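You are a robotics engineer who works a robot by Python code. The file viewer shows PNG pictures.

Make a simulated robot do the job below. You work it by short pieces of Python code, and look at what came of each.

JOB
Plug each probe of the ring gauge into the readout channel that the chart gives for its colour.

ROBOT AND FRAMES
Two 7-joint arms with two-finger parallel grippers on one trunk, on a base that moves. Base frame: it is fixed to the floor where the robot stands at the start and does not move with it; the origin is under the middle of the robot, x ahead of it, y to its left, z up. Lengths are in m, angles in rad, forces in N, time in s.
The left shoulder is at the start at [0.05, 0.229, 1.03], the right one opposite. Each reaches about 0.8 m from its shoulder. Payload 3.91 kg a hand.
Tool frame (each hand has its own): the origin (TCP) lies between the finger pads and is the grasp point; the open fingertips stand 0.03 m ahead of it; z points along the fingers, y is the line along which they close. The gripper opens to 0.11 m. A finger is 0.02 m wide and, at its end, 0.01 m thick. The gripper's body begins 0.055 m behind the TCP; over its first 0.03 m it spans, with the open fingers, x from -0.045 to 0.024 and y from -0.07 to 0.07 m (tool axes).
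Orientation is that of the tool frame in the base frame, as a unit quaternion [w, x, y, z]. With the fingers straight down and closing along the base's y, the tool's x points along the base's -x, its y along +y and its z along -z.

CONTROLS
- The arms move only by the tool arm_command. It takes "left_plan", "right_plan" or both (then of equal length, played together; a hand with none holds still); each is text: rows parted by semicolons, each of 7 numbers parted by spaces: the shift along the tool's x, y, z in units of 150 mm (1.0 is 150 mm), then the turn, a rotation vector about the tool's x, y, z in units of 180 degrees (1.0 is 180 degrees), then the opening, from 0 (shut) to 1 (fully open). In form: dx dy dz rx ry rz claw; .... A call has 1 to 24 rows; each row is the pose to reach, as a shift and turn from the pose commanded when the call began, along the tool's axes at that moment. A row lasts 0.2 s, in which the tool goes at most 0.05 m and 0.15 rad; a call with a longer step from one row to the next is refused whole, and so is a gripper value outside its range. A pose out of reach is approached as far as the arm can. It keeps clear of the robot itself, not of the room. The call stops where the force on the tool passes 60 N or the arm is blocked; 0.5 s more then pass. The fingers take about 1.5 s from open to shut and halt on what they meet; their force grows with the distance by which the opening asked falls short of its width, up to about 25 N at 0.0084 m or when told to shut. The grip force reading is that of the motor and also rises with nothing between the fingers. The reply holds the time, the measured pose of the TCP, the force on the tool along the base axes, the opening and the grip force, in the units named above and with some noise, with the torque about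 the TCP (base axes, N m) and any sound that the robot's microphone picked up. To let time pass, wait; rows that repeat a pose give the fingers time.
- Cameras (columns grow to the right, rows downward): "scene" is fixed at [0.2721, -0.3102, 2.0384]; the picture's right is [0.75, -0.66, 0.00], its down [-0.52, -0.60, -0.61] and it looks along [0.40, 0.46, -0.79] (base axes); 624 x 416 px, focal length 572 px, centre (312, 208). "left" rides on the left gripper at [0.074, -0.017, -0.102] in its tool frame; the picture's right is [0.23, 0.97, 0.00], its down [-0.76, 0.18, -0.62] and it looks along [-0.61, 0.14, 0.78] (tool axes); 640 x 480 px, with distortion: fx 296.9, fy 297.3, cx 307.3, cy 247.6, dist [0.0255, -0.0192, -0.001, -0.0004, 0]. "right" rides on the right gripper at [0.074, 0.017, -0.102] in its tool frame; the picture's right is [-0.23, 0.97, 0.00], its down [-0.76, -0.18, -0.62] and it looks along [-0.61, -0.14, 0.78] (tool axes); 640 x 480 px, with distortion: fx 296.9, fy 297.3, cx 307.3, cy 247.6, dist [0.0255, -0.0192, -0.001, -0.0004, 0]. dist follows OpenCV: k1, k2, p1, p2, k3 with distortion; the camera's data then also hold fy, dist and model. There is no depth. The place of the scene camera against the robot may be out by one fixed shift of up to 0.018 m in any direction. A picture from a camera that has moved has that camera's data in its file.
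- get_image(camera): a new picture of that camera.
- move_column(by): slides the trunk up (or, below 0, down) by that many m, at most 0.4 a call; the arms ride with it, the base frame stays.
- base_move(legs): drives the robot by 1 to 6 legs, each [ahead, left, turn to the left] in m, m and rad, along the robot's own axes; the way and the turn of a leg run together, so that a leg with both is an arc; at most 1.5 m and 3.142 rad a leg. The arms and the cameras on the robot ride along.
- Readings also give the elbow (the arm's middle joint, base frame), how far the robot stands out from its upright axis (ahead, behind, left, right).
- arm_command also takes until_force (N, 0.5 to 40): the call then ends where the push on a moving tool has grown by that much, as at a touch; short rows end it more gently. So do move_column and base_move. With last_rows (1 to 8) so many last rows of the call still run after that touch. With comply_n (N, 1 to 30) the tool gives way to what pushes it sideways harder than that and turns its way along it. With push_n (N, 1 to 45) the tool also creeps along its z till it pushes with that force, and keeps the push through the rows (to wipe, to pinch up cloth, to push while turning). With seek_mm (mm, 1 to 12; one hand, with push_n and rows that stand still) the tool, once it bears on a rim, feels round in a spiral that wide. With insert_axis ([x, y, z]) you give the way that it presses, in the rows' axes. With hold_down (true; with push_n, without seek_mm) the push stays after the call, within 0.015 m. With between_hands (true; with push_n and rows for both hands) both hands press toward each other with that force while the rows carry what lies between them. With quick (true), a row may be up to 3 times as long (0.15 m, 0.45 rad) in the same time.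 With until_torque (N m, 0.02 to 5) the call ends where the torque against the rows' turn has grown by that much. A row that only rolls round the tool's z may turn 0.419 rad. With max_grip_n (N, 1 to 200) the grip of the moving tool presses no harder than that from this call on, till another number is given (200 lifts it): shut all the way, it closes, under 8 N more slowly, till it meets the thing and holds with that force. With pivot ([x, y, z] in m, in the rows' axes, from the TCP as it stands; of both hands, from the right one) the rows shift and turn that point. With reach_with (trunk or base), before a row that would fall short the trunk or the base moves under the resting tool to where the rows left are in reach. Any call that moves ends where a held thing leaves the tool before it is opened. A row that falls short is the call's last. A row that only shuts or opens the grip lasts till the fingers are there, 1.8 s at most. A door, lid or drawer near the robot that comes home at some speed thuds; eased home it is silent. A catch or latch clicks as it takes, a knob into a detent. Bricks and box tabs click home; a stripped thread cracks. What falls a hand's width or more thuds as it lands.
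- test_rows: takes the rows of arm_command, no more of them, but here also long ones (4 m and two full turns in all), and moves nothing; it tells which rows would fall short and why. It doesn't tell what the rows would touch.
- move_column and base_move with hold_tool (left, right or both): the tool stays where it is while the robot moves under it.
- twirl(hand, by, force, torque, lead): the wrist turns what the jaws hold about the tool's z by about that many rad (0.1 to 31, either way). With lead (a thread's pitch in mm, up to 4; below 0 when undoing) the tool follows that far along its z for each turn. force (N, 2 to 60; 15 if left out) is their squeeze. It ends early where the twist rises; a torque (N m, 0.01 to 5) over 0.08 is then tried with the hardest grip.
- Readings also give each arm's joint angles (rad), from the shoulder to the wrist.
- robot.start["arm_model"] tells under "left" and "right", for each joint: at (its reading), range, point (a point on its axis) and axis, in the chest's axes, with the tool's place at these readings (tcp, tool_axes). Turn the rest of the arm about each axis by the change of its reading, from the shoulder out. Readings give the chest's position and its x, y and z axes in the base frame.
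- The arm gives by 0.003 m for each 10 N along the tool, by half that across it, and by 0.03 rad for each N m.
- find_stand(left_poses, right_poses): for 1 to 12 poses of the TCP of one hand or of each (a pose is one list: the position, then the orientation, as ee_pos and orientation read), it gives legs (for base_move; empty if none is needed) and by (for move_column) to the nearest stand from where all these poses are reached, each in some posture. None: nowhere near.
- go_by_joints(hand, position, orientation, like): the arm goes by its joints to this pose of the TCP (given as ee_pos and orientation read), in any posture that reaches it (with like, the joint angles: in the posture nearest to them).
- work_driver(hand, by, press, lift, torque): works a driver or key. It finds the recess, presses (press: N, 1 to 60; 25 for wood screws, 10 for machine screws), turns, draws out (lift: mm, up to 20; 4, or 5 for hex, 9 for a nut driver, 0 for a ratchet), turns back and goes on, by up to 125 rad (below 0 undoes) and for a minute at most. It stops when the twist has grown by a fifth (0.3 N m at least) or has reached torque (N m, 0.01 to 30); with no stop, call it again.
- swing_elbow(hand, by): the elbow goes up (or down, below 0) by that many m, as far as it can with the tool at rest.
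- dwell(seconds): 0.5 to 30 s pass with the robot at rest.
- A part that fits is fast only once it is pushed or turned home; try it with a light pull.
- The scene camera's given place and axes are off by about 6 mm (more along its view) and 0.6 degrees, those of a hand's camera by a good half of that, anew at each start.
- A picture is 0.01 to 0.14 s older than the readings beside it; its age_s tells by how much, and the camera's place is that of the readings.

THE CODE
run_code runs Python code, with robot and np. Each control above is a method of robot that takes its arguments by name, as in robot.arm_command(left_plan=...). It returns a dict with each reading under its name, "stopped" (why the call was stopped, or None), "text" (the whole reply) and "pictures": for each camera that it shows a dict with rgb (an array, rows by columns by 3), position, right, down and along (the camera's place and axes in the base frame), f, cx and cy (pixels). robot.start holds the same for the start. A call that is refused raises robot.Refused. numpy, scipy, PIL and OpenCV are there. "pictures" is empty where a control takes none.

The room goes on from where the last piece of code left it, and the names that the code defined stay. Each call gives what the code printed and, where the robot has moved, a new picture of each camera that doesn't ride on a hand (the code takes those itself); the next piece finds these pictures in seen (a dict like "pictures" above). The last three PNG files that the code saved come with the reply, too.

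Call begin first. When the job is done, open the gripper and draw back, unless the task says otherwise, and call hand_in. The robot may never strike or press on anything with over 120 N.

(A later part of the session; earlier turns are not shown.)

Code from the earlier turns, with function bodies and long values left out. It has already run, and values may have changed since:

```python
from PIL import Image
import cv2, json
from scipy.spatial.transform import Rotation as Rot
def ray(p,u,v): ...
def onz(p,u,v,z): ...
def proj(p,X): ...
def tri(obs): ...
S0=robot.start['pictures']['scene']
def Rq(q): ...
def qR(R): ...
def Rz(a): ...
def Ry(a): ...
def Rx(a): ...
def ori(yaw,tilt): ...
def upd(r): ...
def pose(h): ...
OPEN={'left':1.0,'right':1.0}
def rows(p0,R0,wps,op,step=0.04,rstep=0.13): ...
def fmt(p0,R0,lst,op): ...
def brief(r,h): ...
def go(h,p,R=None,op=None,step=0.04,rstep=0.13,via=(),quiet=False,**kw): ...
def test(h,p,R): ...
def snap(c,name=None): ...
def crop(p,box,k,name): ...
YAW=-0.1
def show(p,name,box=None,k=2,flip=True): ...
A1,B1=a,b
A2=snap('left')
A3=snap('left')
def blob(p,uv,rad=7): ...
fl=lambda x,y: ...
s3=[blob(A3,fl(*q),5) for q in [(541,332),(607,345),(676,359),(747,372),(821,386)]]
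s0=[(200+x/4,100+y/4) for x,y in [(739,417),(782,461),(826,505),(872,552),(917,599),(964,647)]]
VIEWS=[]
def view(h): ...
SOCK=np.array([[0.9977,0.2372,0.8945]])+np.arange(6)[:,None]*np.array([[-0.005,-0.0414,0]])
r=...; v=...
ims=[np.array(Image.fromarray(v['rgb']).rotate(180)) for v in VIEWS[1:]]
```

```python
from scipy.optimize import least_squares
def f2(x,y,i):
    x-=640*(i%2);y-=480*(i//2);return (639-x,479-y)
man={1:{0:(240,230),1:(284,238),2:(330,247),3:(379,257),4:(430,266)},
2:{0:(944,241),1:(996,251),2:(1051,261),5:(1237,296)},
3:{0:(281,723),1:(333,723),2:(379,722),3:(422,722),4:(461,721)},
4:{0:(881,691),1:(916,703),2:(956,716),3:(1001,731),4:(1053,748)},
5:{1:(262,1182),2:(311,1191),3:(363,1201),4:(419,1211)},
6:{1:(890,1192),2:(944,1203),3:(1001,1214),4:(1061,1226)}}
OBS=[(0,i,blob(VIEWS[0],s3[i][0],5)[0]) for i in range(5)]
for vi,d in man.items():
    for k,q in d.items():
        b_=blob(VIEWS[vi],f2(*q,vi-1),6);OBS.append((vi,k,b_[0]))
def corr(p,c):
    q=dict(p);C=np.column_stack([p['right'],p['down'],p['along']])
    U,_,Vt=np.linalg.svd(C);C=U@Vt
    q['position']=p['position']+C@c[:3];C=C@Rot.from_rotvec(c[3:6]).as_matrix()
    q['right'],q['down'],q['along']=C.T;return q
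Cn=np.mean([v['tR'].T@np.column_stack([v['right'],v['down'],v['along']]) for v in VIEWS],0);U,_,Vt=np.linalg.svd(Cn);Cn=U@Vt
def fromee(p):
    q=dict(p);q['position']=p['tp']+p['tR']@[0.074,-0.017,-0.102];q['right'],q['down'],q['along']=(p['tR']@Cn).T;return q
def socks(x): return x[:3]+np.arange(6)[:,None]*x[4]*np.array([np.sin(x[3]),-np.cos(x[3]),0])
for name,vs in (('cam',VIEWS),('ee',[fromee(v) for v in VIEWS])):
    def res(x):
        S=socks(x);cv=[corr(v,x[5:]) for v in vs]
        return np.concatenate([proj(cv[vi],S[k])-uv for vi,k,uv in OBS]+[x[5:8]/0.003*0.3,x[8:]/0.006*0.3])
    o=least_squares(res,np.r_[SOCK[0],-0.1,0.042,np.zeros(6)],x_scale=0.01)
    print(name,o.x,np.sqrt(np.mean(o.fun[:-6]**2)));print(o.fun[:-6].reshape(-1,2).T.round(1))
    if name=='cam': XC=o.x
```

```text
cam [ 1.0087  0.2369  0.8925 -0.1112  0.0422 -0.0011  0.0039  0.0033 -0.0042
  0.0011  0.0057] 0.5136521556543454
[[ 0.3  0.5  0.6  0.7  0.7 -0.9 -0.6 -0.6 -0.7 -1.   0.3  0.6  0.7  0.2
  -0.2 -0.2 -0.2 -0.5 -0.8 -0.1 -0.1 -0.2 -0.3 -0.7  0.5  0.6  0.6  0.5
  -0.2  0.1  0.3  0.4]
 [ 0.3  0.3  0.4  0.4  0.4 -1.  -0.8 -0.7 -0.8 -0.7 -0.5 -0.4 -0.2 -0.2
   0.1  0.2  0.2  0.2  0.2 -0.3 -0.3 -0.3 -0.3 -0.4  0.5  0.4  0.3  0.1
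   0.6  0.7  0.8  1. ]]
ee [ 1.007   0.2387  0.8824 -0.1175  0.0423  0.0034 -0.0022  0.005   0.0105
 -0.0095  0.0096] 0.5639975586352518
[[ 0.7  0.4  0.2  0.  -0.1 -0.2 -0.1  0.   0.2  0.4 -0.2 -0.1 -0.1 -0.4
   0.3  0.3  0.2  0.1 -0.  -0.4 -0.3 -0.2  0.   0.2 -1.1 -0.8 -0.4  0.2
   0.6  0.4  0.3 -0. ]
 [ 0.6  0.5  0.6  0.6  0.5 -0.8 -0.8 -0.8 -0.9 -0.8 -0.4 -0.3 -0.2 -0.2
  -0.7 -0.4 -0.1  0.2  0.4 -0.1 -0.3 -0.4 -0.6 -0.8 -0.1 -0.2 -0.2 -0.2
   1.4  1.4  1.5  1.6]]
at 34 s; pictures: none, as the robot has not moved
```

```python
def toolcam(c=np.zeros(6)):
    q=dict(VIEWS[0]);q['position']=np.array([0.074,-0.017,-0.102]);q['right'],q['down'],q['along']=Cn.T;return corr(q,c)
print(Cn.T)
for c in (np.zeros(6),XC[5:]):
    tc=toolcam(c)
    print([proj(tc,[x,y,0.03]).round(1) for y in(-0.055,0.055) for x in (0.01,-0.01)])
im=Image.fromarray(VIEWS[4]['rgb']);im2=Image.fromarray(VIEWS[0]['rgb'])
c1=im2.crop((140,130,220,230)).resize((640,800),Image.BICUBIC);c2=im2.crop((390,180,470,280)).resize((640,800),Image.BICUBIC)
Image.fromarray(np.hstack([np.array(c1),np.array(c2)])).save('f.png')
show(VIEWS[4],'p',(470,0,640,130),7,False)
```

```text
[[ 0.2276  0.9737 -0.0003]
 [-0.762   0.1779 -0.6226]
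 [-0.6062  0.142   0.7825]]
[array([194.5, 159.6]), array([194.7, 197.5]), array([415.8, 207.2]), array([399.5, 237.8])]
[array([193.1, 147.7]), array([193.6, 187.5]), array([420. , 196.4]), array([403. , 228.5])]
at 34 s; pictures: f.png, p.png
```

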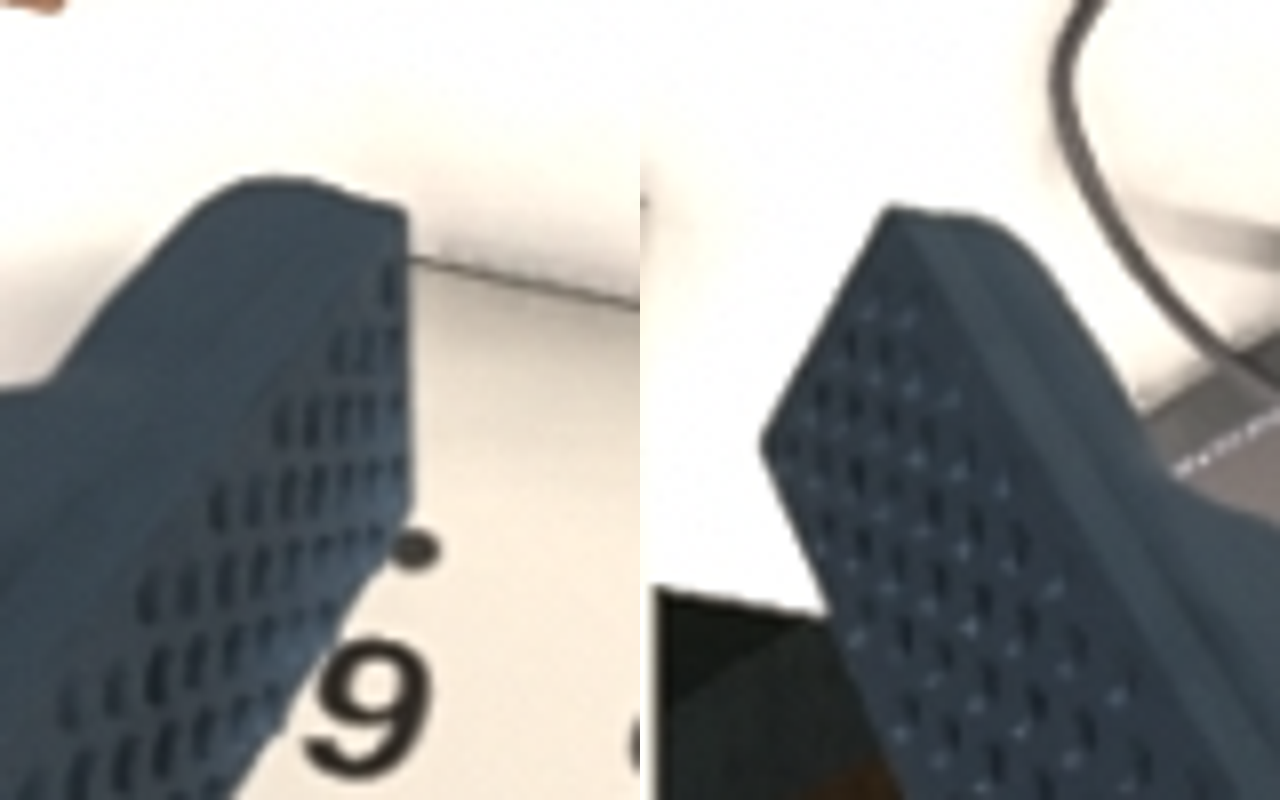

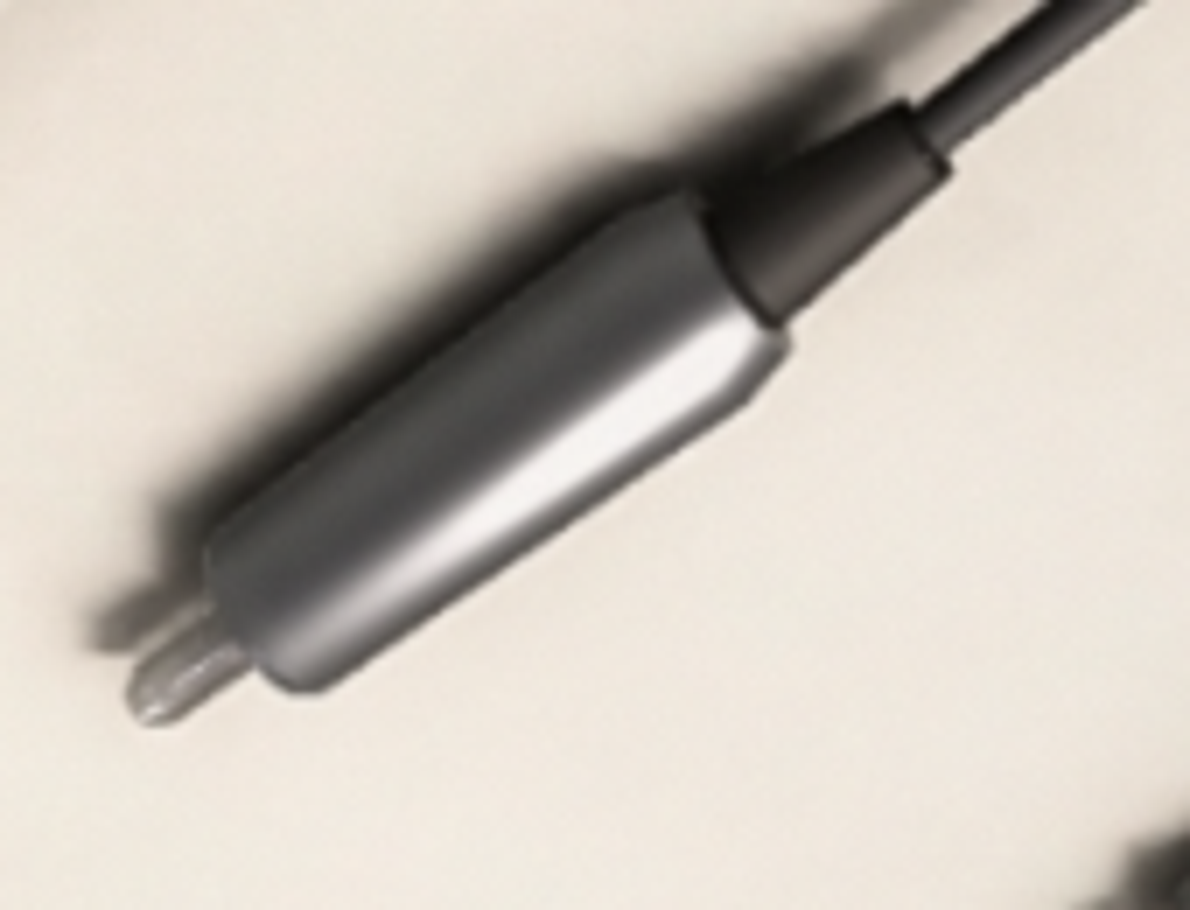

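```python
FT=[([0.01,-0.055,0.03],(190.5,155.5)),([-0.01,-0.055,0.03],(191.2,193.5)),([0.01,0.055,0.03],(420.7,205.0)),([-0.01,0.055,0.03],(404.5,234.9))]
def avg(p):
    e=fromee(p);q=dict(p)
    for k in('position','right','down','along'): q[k]=(p[k]+e[k])/2
    return q
for name,vs in (('cam',VIEWS),('ee',[fromee(v) for v in VIEWS]),('avg',[avg(v) for v in VIEWS])):
    def res(x):
        S=socks(x);cv=[corr(v,x[5:11]) for v in vs];tc=toolcam(x[5:11])
        return np.concatenate([proj(cv[vi],S[k])-uv for vi,k,uv in OBS]+[2*(proj(tc,np.array(P)*[x[11],1,1])-uv) for P,uv in FT]+[x[5:8]/0.003*0.7,x[8:11]/0.005*0.7])
    o=least_squares(res,np.r_[SOCK[0],-0.1,0.042,np.zeros(6),1],x_scale=0.01)
    print(name,o.x,np.sqrt(np.mean(o.fun[:-14]**2)),o.fun[-14:-6]/2)
XC=o.x;CL=XC[5:11];SOCK=socks(XC);print(SOCK)
def cl(p): return corr(avg(p),CL)
r=go('left',[0.84,0.13,0.96],ori(YAW,0.35))
r=go('left',[0.805,0.13,0.92],ori(YAW,0.35),op=0.4)
v=view('left');show(v,'v',None,2)
```

```text
cam [ 1.0082  0.2365  0.8884 -0.1083  0.042  -0.0007  0.0001  0.0057 -0.0041
  0.0007  0.0036  0.9459] 0.5911943164578946 [ 0.0859  0.2767  0.05   -0.072   0.007  -0.333  -0.1781  0.0063]
ee [ 1.007   0.2368  0.8876 -0.1057  0.042   0.0001  0.0019  0.0059  0.0082
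 -0.0041  0.0036  0.9421] 0.6604223245849833 [ 0.0504  0.2836 -0.0022 -0.1022 -0.0918 -0.3156 -0.036   0.2085]
avg [ 1.0076  0.2366  0.888  -0.1069  0.042  -0.0003  0.001   0.0058  0.002
 -0.0017  0.0036  0.944 ] 0.5065476338337774 [ 0.0661  0.2787  0.023  -0.0881 -0.0405 -0.3234 -0.1055  0.108 ]
[[1.0076 0.2366 0.888 ]
 [1.0031 0.1948 0.888 ]
 [0.9986 0.1531 0.888 ]
 [0.9942 0.1113 0.888 ]
 [0.9897 0.0695 0.888 ]
 [0.9852 0.0277 0.888 ]]
left t 34.9 stop None pos [0.8392, 0.1298, 0.9616] F [0.0, -0.3, -0.1] M [0.02, 0.02, 0.03] gap 0.11 grip 0.0
   err mm [-0.8 -0.2  1.6] rad [ 0.0056 -0.0007 -0.0007]
left t 35.9 stop None pos [0.8053, 0.1299, 0.9192] F [-0.1, -0.1, 0.4] M [0.02, -0.01, 0.01] gap 0.0437 grip 0.1
   err mm [ 0.3 -0.1 -0.8] rad [-0.0049 -0.0061 -0.0004]
at 36 s; pictures: scene, v.png
```

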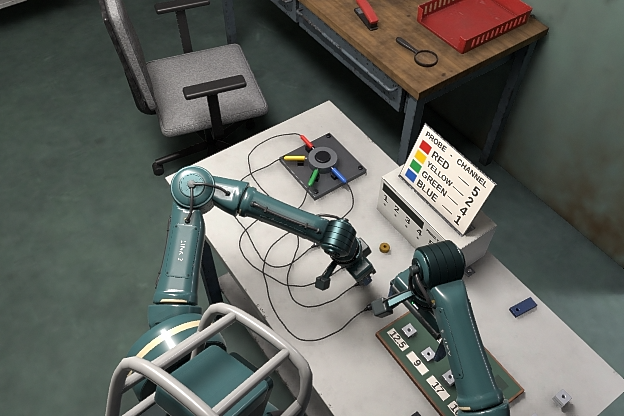

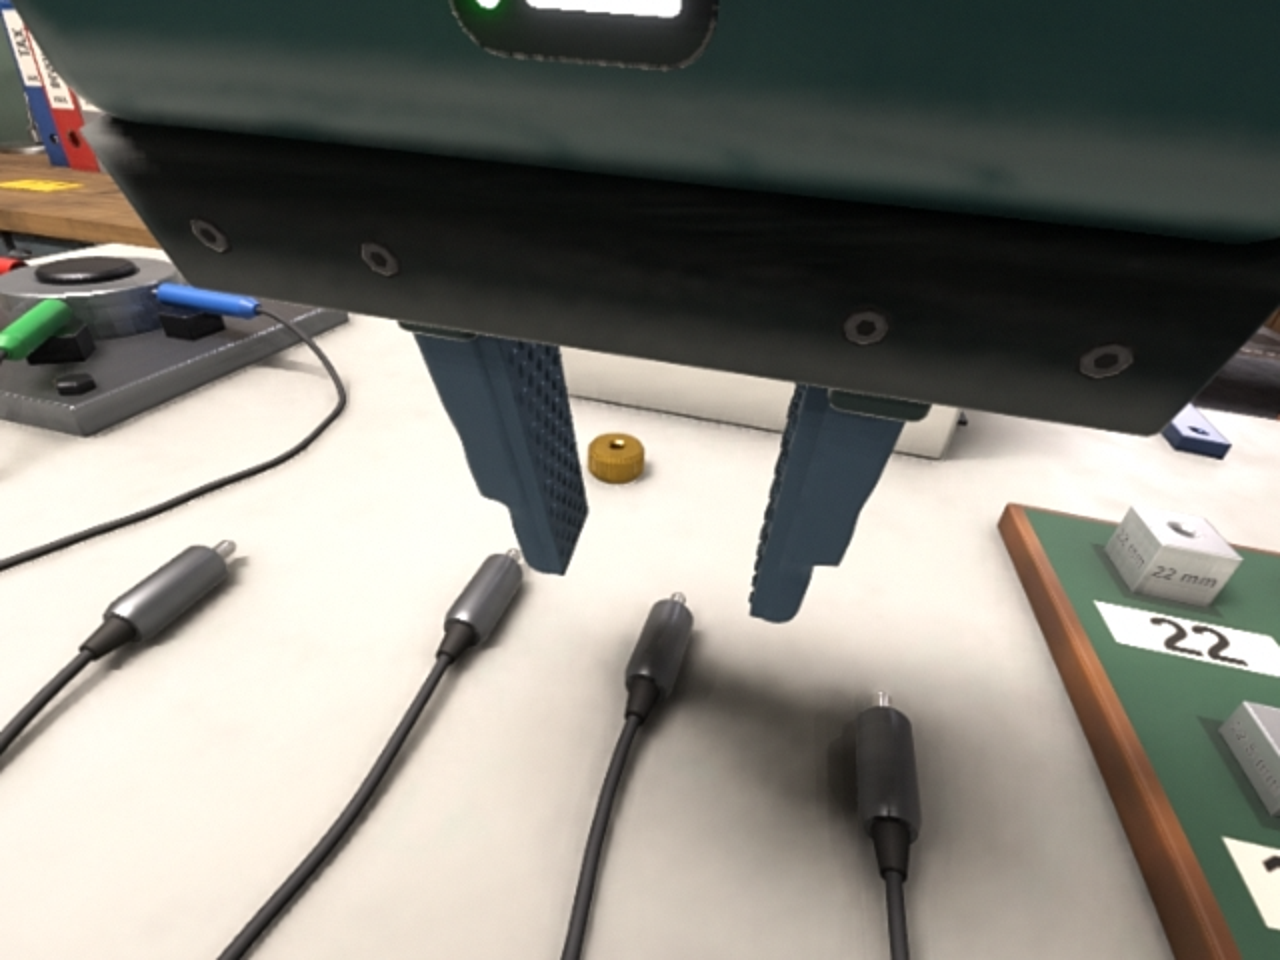

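```python
V7=v
r=go('left',[0.845,0.18,0.93],ori(YAW,0.0),op=1.0)
V8=view('left');show(V8,'v8',(40,0,600,200),2.5,False)
show(V7,'v7',(150,20,600,240),3,False)
```

```text
left t 37.5 stop None pos [0.8445, 0.1807, 0.93] F [0.1, -0.2, -0.2] M [0.02, -0.02, -0.02] gap 0.1097 grip 0.0
   err mm [-0.5  0.7  0. ] rad [-0.0018  0.0041 -0.    ]
at 38 s; pictures: scene, v8.png, v7.png
```

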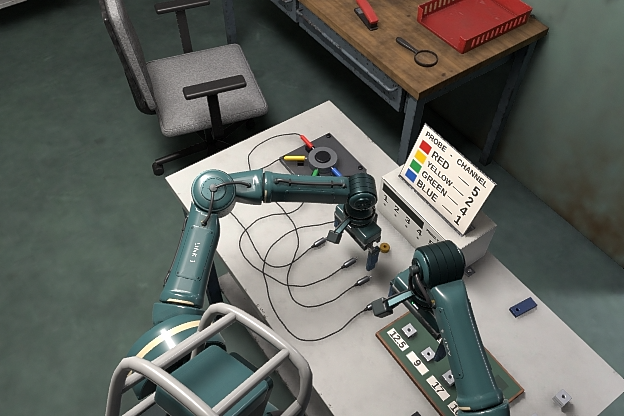

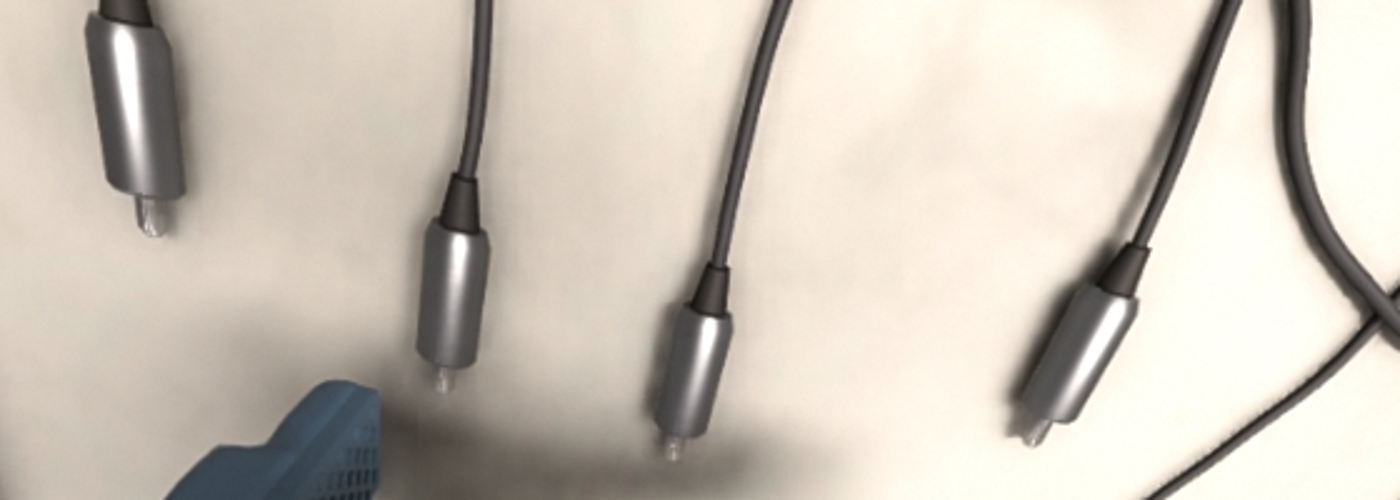

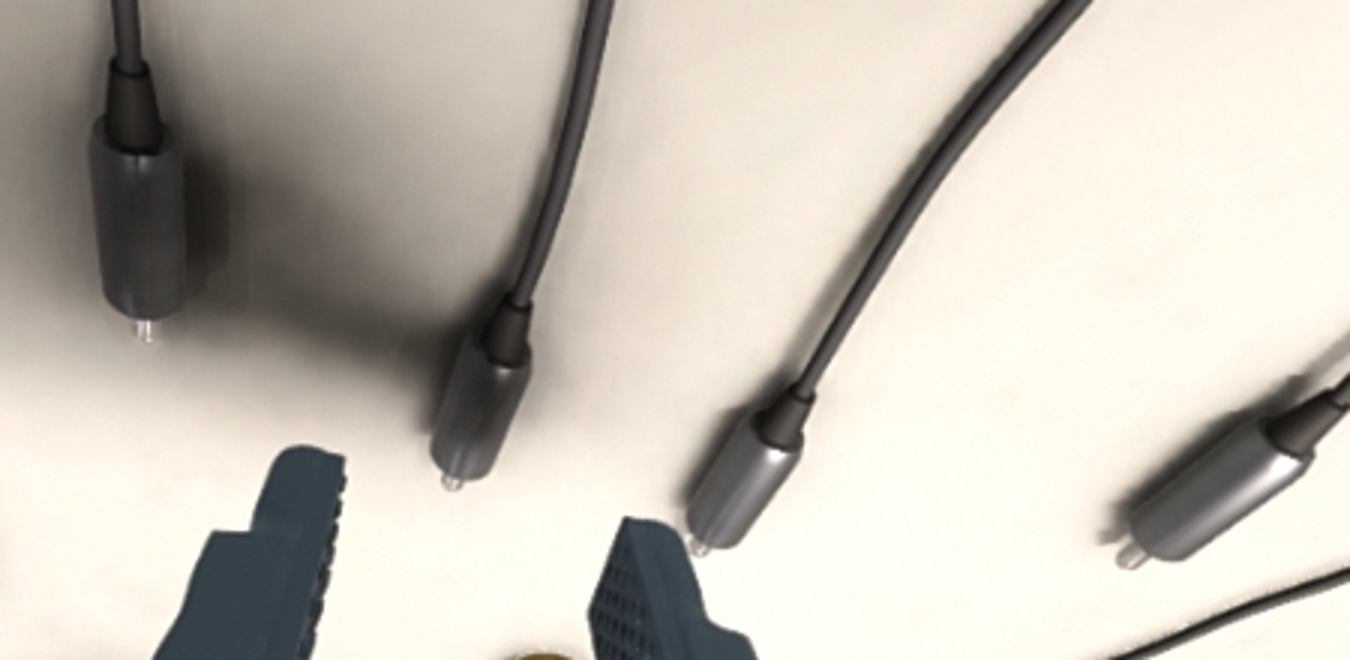

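```python
u8=lambda x,y:(cl(V8),40+x/2.5-.5,y/2.5-.5)
u7=lambda x,y:(cl(V7),150+x/3-.5,20+y/3-.5)
PL={}
for n,t8,e8,t7,e7 in [('red',(443,382),(464,176),(453,480),(517,303)),('green',(673,450),(718,266),(699,545),(803,394)),('yellow',(1036,434),(1137,246),(1131,556),(1340,398))]:
    T,e1=tri([u8(*t8),u7(*t7)]);E,e2=tri([u8(*e8),u7(*e7)]);d=T-E
    print(n,T,e1,E,e2,np.linalg.norm(d),'yaw',np.arctan2(d[1],d[0]));PL[n]=(T,E)
print(tri([u8(152,223),u7(146,330)]))
for z in (0.848,0.85,0.852):
  print(z,[onz(*u8(*q),z) for q in [(443,382),(446,362),(458,235),(464,176),(420,300),(484,305)]],onz(*u7(128,66),z),onz(*u7(146,330),z))
r=go('left',[0.885,0.23,0.90],ori(YAW,0.0),op=0.0)
r=upd(robot.dwell(seconds=1));brief(r,'left')
r=go('left',[0.885,0.23,0.868],ori(YAW,0.0),step=0.002,until_force=3)
r=upd(robot.dwell(seconds=0.5));brief(r,'left')
```

```text
red [0.8491 0.124  0.8456] [0.0003, 0.0003] [0.8036 0.1312 0.8458] [0.0004, 0.0004] 0.04610925954939779 yaw -0.15841185273910519
green [0.8606 0.1834 0.8441] [0.0004, 0.0004] [0.814  0.1878 0.8455] [0.0002, 0.0002] 0.04679654487548995 yaw -0.09357494661493271
yellow [0.844  0.2768 0.8452] [0.0007, 0.0007] [0.7982 0.2803 0.8457] [0.0001, 0.0001] 0.04599801127993003 yaw -0.0753442117222004
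(array([0.8215, 0.0628, 0.8455]), [0.0004, 0.0004])
0.848 [array([0.848 , 0.1249, 0.848 ]), array([0.8429, 0.1259, 0.848 ]), array([0.8145, 0.1302, 0.848 ]), array([0.8031, 0.132 , 0.848 ]), array([0.8293, 0.1209, 0.848 ]), array([0.8284, 0.1354, 0.848 ])] [0.7743 0.07   0.848 ] [0.8197 0.0634 0.848 ]
0.85 [array([0.8472, 0.1254, 0.85  ]), array([0.8421, 0.1264, 0.85  ]), array([0.814 , 0.1307, 0.85  ]), array([0.8027, 0.1325, 0.85  ]), array([0.8287, 0.1214, 0.85  ]), array([0.8278, 0.1358, 0.85  ])] [0.7733 0.0708 0.85  ] [0.818  0.0643 0.85  ]
0.852 [array([0.8463, 0.1259, 0.852 ]), array([0.8414, 0.1269, 0.852 ]), array([0.8136, 0.1311, 0.852 ]), array([0.8024, 0.1329, 0.852 ]), array([0.828, 0.122, 0.852]), array([0.8272, 0.1362, 0.852 ])] [0.7723 0.0715 0.852 ] [0.8164 0.0652 0.852 ]
left t 38.9 stop None pos [0.8856, 0.23, 0.9005] F [-0.4, 0.0, 0.2] M [0.01, 0.0, 0.03] gap 0.0499 grip 0.0
   err mm [0.6 0.  0.5] rad [0.0023 0.0059 0.002 ]
left t 40.1 stop None pos [0.8854, 0.2296, 0.9004] F [-0.2, 0.3, -0.6] M [0.0, -0.01, 0.01] gap 0.0 grip 18.8
left t 44.4 stop stopped in row 17 (left hand): the force on the tool changed by as much as was asked; the commanded pose now lies on the row's line, as far along as the tool got pos [0.8855, 0.2307, 0.8694] F [0.0, 0.0, 0.4] M [-0.02, -0.03, -0.02] gap 0.0 grip 19.2
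   err mm [0.5 0.7 1.4] rad [ 0.0017 -0.0061 -0.    ]
left t 44.9 stop None pos [0.8855, 0.2306, 0.8694] F [-0.2, 0.6, -0.6] M [0.01, -0.01, 0.0] gap 0.0 grip 19.0
at 45 s; pictures: scene
```

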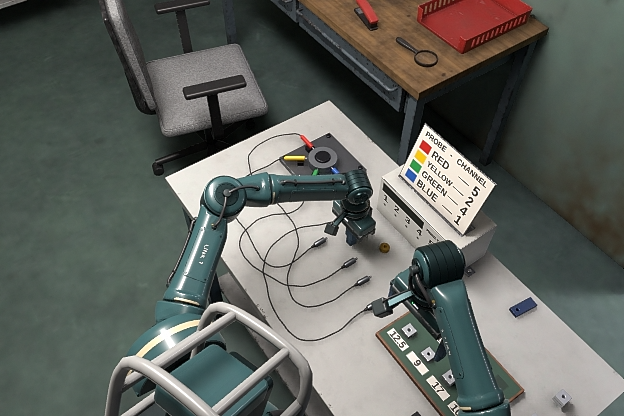

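```python
TZ=0.839;TILT=0.45;FY=-0.108
NRM=np.array([np.cos(FY),np.sin(FY),0]);LAT=np.array([-np.sin(FY),np.cos(FY),0]);UP=np.array([0,0,1.])
r=go('left',[0.87,0.2,0.92],ori(YAW,0.2),op=0.33)
def grasp_pose(T,E,back=0.0175,h=0.0015):
    d=T-E;d[2]=0;d/=np.linalg.norm(d);yaw=np.arctan2(d[1],d[0]);R=ori(yaw,TILT)
    tail=(T+E)/2-d*0.0232
    c=tail+d*back;c[2]=TZ+h
    return c-R@[0.01,0,0.03],R,d
gp,gR,gd=grasp_pose(*PL['red']);print(gp)
r=go('left',gp+[0,0,0.03],gR)
for k in (0,1,3,4):
    R=ori(FY,TILT);c=SOCK[k]-NRM*0.0225-UP*0.005
    print(k+1,c-R@[0.01,0,0.03]);test('left',c-R@[0.01,0,0.03],R)
r=go('left',gp+[0,0,0.012],gR)
v=view('left');show(v,'v',(200,80,440,280),4)
print(proj(cl(v),PL['red'][0]),proj(cl(v),PL['red'][1]))
```

```text
left t 45.7 stop None pos [0.8682, 0.1992, 0.9213] F [-0.6, -0.3, 0.4] M [-0.01, 0.0, -0.02] gap 0.036 grip 0.1
   err mm [-1.8 -0.8  1.3] rad [-0.0041  0.0017  0.0011]
[0.8167 0.1291 0.8719]
left t 46.9 stop None pos [0.8167, 0.1297, 0.9001] F [0.4, 0.4, -0.3] M [0.01, 0.01, 0.04] gap 0.036 grip 0.0
   err mm [-0.0475  0.5637 -1.7631] rad [ 0.0055 -0.0015 -0.0005]
1 [0.9812 0.2395 0.9143]
every row is in reach
2 [0.9767 0.1977 0.9143]
every row is in reach
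4 [0.9678 0.1141 0.9143]
left hand would fall short: row 3 (row 3: joint 1, 2 at its end (1 is at the shoulder); short by 0.023 m and 0.0 rad; another posture of the arm reaches the last pose; with reach_with the robot looks for a place from which the rows are in reach)
5 [0.9633 0.0724 0.9143]
left hand would fall short: row 3 (row 3: joint 1, 2 at its end (1 is at the shoulder); short by 0.046 m and 0.0 rad; another posture of the arm reaches the last pose; with reach_with the robot looks for a place from which the rows are in reach)
left t 47.5 stop None pos [0.8179, 0.13, 0.8852] F [-0.5, -0.3, 0.3] M [0.03, -0.03, 0.01] gap 0.036 grip 0.1
   err mm [1.1525 0.8637 1.3369] rad [0.0032 0.0007 0.001 ]
[301.5277 199.8458] [321.5984 138.76  ]
at 48 s; pictures: scene, v.png
```

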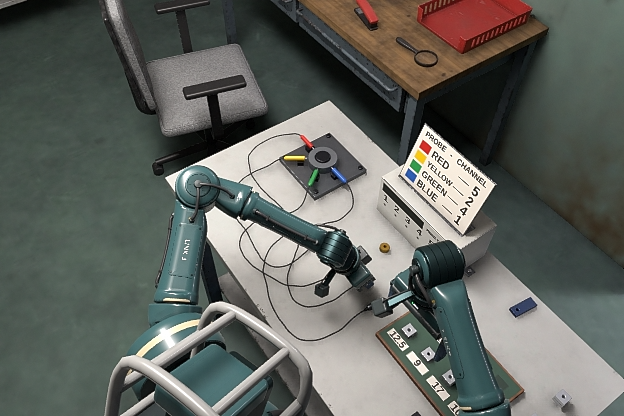

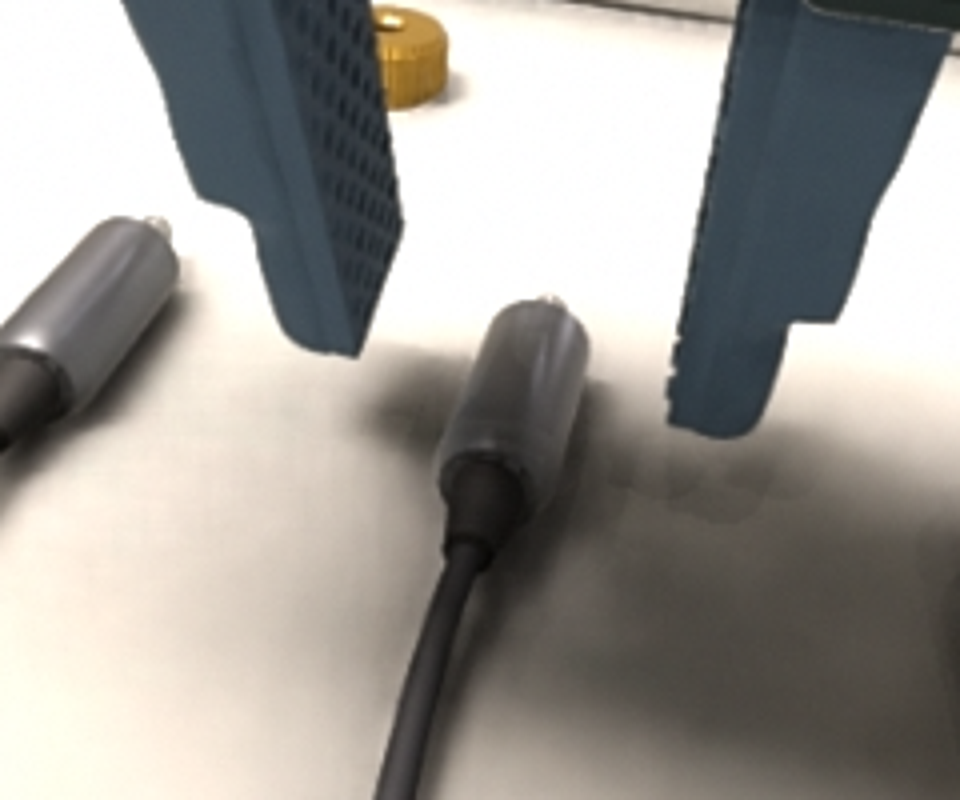

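```python
r=go('left',[0.80,0.16,0.98],ori(FY,TILT))
print(r['left_joint angles'],r['left_elbow'])
r=upd(robot.swing_elbow(hand='left',by=-0.12));print(r['left_joint angles'],r['left_elbow'],r['stopped'])
def testall():
    for k in (0,1,3,4):
        R=ori(FY,TILT);c=SOCK[k]-NRM*0.0125-UP*0.005
        print(k+1,end=' ');test('left',c-R@[0.01,0,0.03],R)
testall()
```

```text
left t 49.0 stop None pos [0.7991, 0.1611, 0.9816] F [0.2, -0.1, 0.9] M [0.02, 0.04, 0.03] gap 0.036 grip 0.0
   err mm [-0.9  1.1  1.6] rad [-0.0045  0.004  -0.0059]
[-0.716, 2.22, 0.916, 1.97, 1.688, -1.175, 0.932] [0.53, 0.4045, 1.1744]
[-1.124, 2.122, 1.426, 1.97, 1.52, -1.429, 0.942] [0.5544, 0.4183, 1.1094] None
1 every row is in reach
2 every row is in reach
4 left hand would fall short: row 4 (row 4: joint 1, 2 at its end (1 is at the shoulder); short by 0.032 m and 0.0 rad; another posture of the arm reaches the last pose; with reach_with the robot looks for a place from which the rows are in reach)
5 left hand would fall short: row 4 (row 4: joint 1, 2 at its end (1 is at the shoulder); short by 0.054 m and 0.0 rad; another posture of the arm reaches the last pose; with reach_with the robot looks for a place from which the rows are in reach)
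at 50 s; pictures: scene
```

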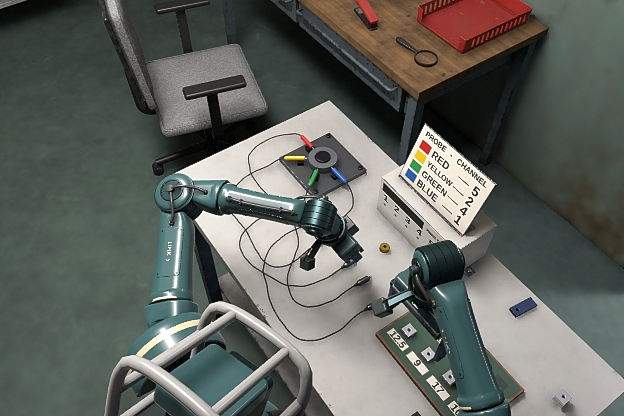

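```python
r=go('left',[0.70,0.30,1.08],ori(FY,TILT))
j=r['left_joint angles'];print(j)
like=[j[0]+np.pi,np.pi-j[1],j[2]-np.pi]+j[3:];print(like)
like[0]=min(like[0],2.0)
try:
    r=upd(robot.go_by_joints(hand='left',position=[0.70,0.30,1.08],orientation=qR(ori(FY,TILT)),like=[float(x) for x in like]));print(r['text'])
except robot.Refused as e: print('refused',e)
testall()
```

```text
left t 51.7 stop None pos [0.7005, 0.3006, 1.0784] F [0.5, -0.3, 0.2] M [0.06, 0.04, 0.02] gap 0.036 grip 0.0
   err mm [ 0.5  0.6 -1.6] rad [-0.0077 -0.0021 -0.0025]
[-0.599, 1.714, 1.326, 2.026, 1.766, -1.772, 0.607]
[2.542592653589793, 1.4275926535897931, -1.815592653589793, 2.026, 1.766, -1.772, 0.607]
clock: 57.5
left_ee_pos: [0.7004, 0.3012, 1.0814]
left_orientation: [0.222, 0.051, 0.974, -0.015]
left_contact_force: [0.1, 0.2, -0.2]
left_moment: [-0.01, -0.02, 0.01]
left_finger_gap: 0.036
left_grip_force: 0.1
left_joint angles: [2.182, 1.426, -1.428, 2.028, 1.735, -1.827, 0.62]
left_elbow: [0.4479, 0.4789, 1.0752]
right_ee_pos: [0.7055, -0.1033, 1.1351]
right_orientation: [-0.001, 0.049, 0.999, 0.001]
right_contact_force: [0.5, -0.5, -0.4]
right_moment: [0.01, -0.03, -0.02]
right_finger_gap: 0.1098
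right_grip_force: 0.0
right_joint angles: [2.096, 0.199, -1.339, 1.288, -1.127, 2.004, -1.89]
right_elbow: [0.5808, -0.3391, 1.1905]
trunk travel left (down, up): [-0.252, 0.251]
robot x, y, heading: [0.295, -0.0441, -0.096]
stands out: [0.461, 0.295, 0.595, 0.338]
chest position: [0.2941, -0.0389, 1.0329]
chest axes: [[0.9952, -0.0978, 0.0], [0.0978, 0.9952, -0.0001], [0.0, 0.0001, 1.0]]
1 every row is in reach
2 every row is in reach
4 every row is in reach
5 every row is in reach
at 57 s; pictures: scene
```

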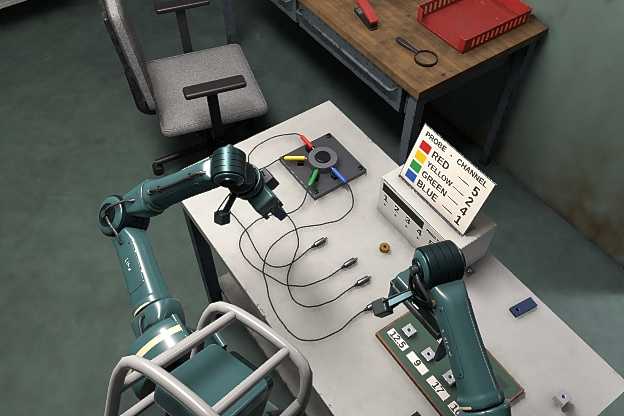

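```python
RP=np.array([0.87,-0.085,0.965]);RR=ori(1.25,0.75)
test('right',[0.80,-0.12,1.05],ori(0.6,0.5))
test('right',RP,RR)
```

```text
every row is in reach
right hand would fall short: row 6, 7, 8 (row 6: joint 7 at its end (1 is at the shoulder); short by 0.006 m and 0.035 rad; another posture of the arm reaches the last pose; with reach_with the robot looks for a place from which the rows are in reach)
at 57 s; pictures: scene
```

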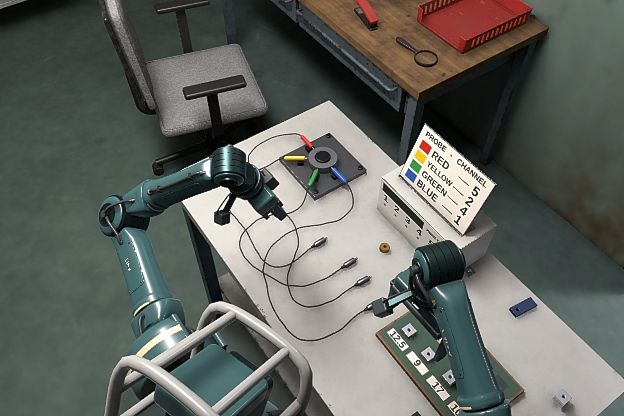

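```python
r=go('right',[0.70,-0.18,1.14],ori(0.6,0.4))
j=r['right_joint angles'];print(j)
like=j[:4]+[j[4]+np.pi,-j[5],j[6]+np.pi];print(like)
try:
    r=upd(robot.go_by_joints(hand='right',position=[0.70,-0.18,1.14],orientation=qR(ori(0.6,0.4)),like=[float(x) for x in like]));print(r['right_joint angles'],r['stopped'])
except robot.Refused as e: print('refused',e)
test('right',RP,RR)
```

```text
right t 59.3 stop None pos [0.701, -0.1781, 1.1399] F [0.0, 0.1, -0.1] M [-0.04, 0.02, 0.01] gap 0.1098 grip 0.0
   err mm [ 1.   1.9 -0.1] rad [-0.002  -0.0053 -0.    ]
[2.149, 0.632, -1.353, 1.717, -1.194, 1.667, -2.625]
[2.149, 0.632, -1.353, 1.717, 1.9475926535897932, -1.667, 0.5165926535897931]
[2.108, 0.628, -1.306, 1.721, 1.927, -1.695, 0.529] None
every row is in reach
at 64 s; pictures: scene
```

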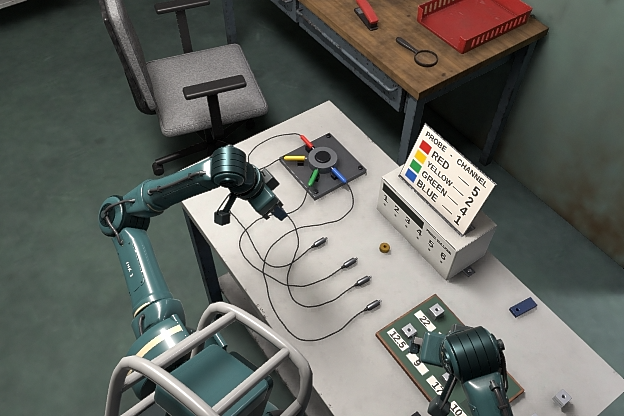

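```python
r=go('right',RP+[0,0,0.06],RR)
r=go('right',RP,RR,until_force=6)
r=go('left',gp+[0,0,0.05],gR)
r=go('left',gp+[0,0,0.01],gR)
r=go('left',gp,gR,step=0.003,until_force=3)
v=view('left');show(v,'v',(200,80,440,280),4)
w=view('right');show(w,'w',None,2)
print(proj(cl(v),PL['red'][0]),proj(cl(v),PL['red'][1]))
```

```text
right t 66.1 stop None pos [0.8733, -0.0864, 1.0265] F [-0.5, -0.6, -0.8] M [-0.03, 0.01, 0.02] gap 0.1098 grip 0.0
   err mm [ 3.3 -1.4  1.5] rad [-0.0034  0.0012 -0.0025]
right t 68.9 stop None pos [0.8663, -0.0866, 0.9649] F [-0.4, -0.1, 0.1] M [0.01, -0.01, 0.01] gap 0.1098 grip 0.0
   err mm [-3.7 -1.6 -0.1] rad [-0.0048  0.0011 -0.0057]
left t 71.0 stop None pos [0.8172, 0.1291, 0.917] F [-0.3, 0.2, -1.3] M [0.01, -0.01, -0.01] gap 0.036 grip 0.2
   err mm [ 0.4525 -0.0363 -4.8631] rad [ 0.0076  0.0003 -0.    ]
left t 71.7 stop None pos [0.817, 0.1279, 0.8819] F [-0.1, 0.1, 0.3] M [-0.01, -0.04, 0.03] gap 0.036 grip 0.0
   err mm [ 0.2525 -1.2363  0.0369] rad [-0.0009 -0.0073 -0.0018]
left t 73.0 stop None pos [0.816, 0.1306, 0.8738] F [0.2, -0.1, -0.3] M [-0.02, 0.0, -0.05] gap 0.036 grip 0.0
   err mm [-0.7475  1.4637  1.9369] rad [ 0.0005  0.0048 -0.0038]
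[298.4779 218.4991] [317.8283 161.8668]
at 74 s; pictures: scene, v.png, w.png
```

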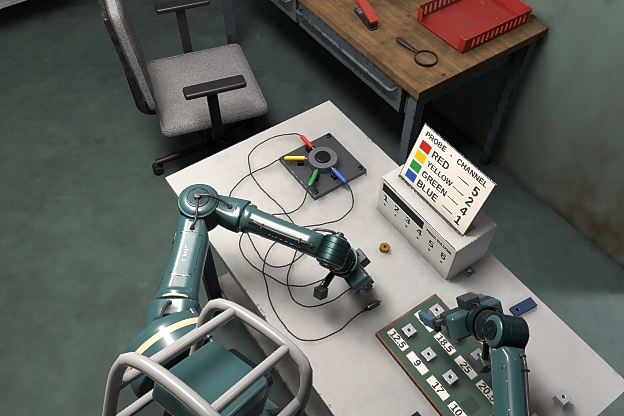

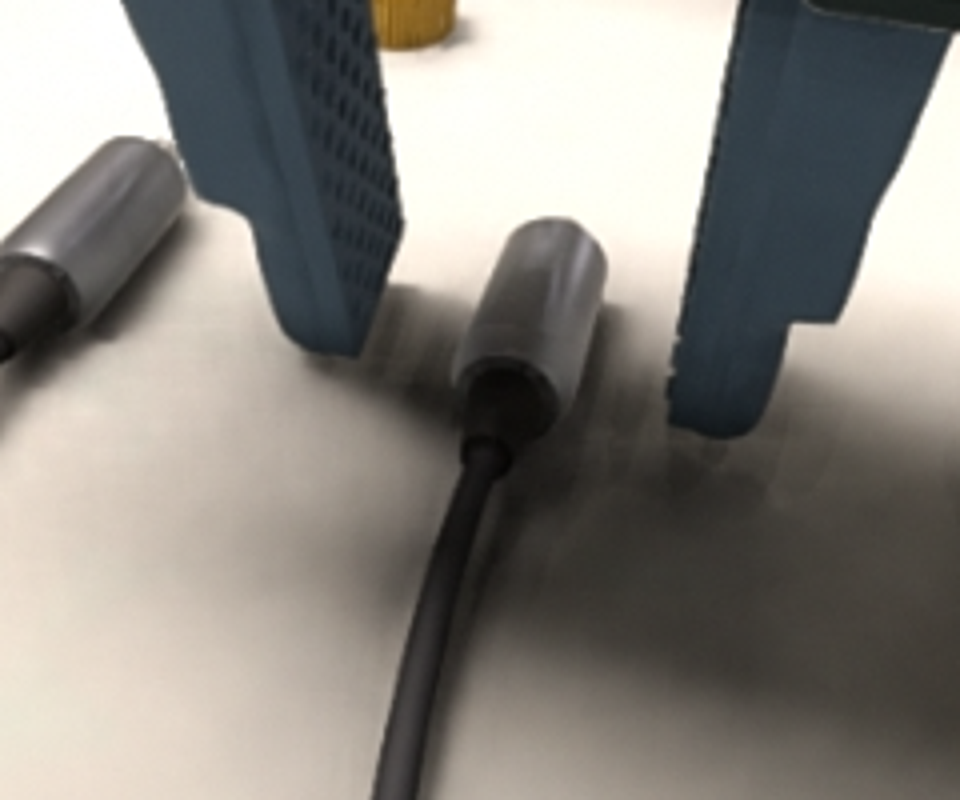

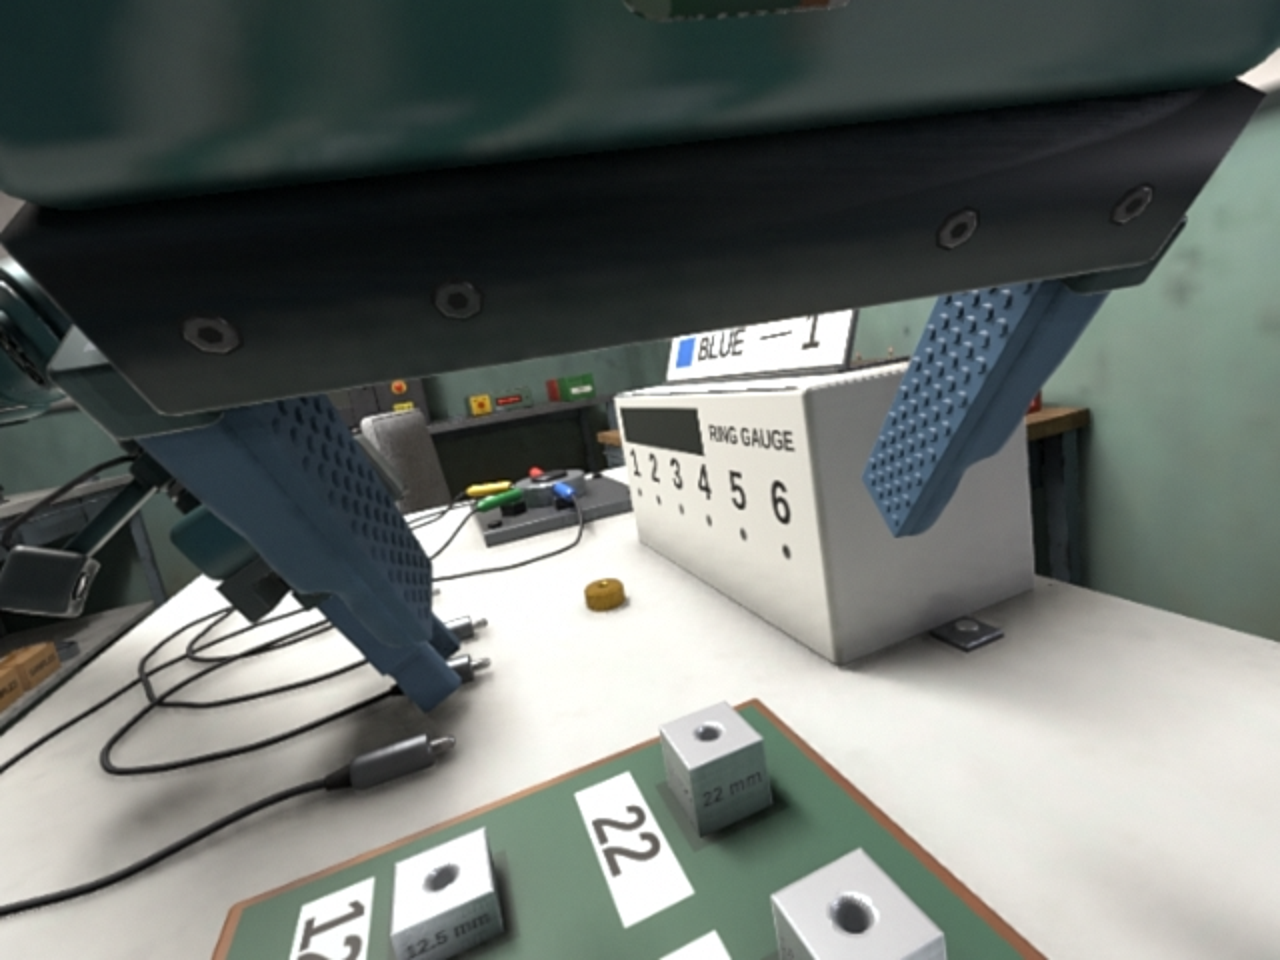

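```python
CMD={'left':(gp+[0,0.0005,0.0005],gR),'right':(RP,RR)}
def blend(h,p,R,a=0.3):
    pm,Rm=pose(h)
    if np.linalg.norm(pm-p)>0.006: a=1
    CMD[h]=(p+a*(pm-p),Rot.from_rotvec(a*Rot.from_matrix(Rm@R.T).as_rotvec()).as_matrix()@R)
def go(h,p,R=None,op=None,step=0.04,rstep=0.13,via=(),quiet=False,a=0.3,hold=0,**kw):
    if op is not None: OPEN[h]=op
    p0,R0=CMD[h];p=np.array(p,float)
    if R is None: R=R0
    lst=rows(p0,R0,list(via)+[(p,R)],OPEN[h],step,rstep)
    lst+=[lst[-1]]*hold
    while lst:
        ch,lst=lst[:24],lst[24:]
        r=upd(robot.arm_command(**{h+'_plan':fmt(p0,R0,ch,OPEN[h])},**kw))
        p0,R0=ch[-1]
        if r['stopped']: break
    if r['stopped']: CMD[h]=(pose(h)[0],p0 is None or R0)
    else: blend(h,p,R,a)
    if not quiet:
        brief(r,h)
        p1,R1=pose(h);print('   err mm',((p1-p)*1000).round(1),'rad',Rot.from_matrix(R1@R.T).as_rotvec().round(3))
    return r
def grip(h,op,n=1,**kw):
    OPEN[h]=op
    r=upd(robot.arm_command(**{h+'_plan':'; '.join(['0 0 0 0 0 0 %.4f'%op]*n)},**kw));brief(r,h);return r
r=grip('left',0.17,2)
r=grip('left',0.0,4)
G0=view('left')
r=go('left',CMD['left'][0]+[0,0,0.03],step=0.01)
G1=view('left');W1=view('right')
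def pair(ps,box,k,name):
    ims=[np.array(Image.fromarray(p['rgb']).crop(box).resize(((box[2]-box[0])*k,(box[3]-box[1])*k),Image.BICUBIC).rotate(180)) for p in ps]
    Image.fromarray(np.hstack(ims)).save(name+'.png')
pair([G0,G1],(260,110,360,260),6,'g');show(W1,'w',(340,80,500,220),6)
```

```text
left t 74.7 stop None pos [0.8161, 0.1304, 0.8739] F [-0.2, 0.2, 0.0] M [0.01, 0.0, 0.01] gap 0.0189 grip 0.1
left t 75.9 stop None pos [0.8161, 0.1305, 0.8738] F [0.5, 0.6, 0.4] M [-0.02, 0.0, 0.0] gap 0.0126 grip 25.4
left t 77.6 stop None pos [0.8163, 0.1303, 0.9041] F [0.1, 0.8, -0.2] M [0.0, -0.01, 0.0] gap 0.0 grip 19.6
   err mm [-0.4  0.7  1.7] rad [-0.003  0.007  0.002]
at 79 s; pictures: scene, g.png, w.png
```

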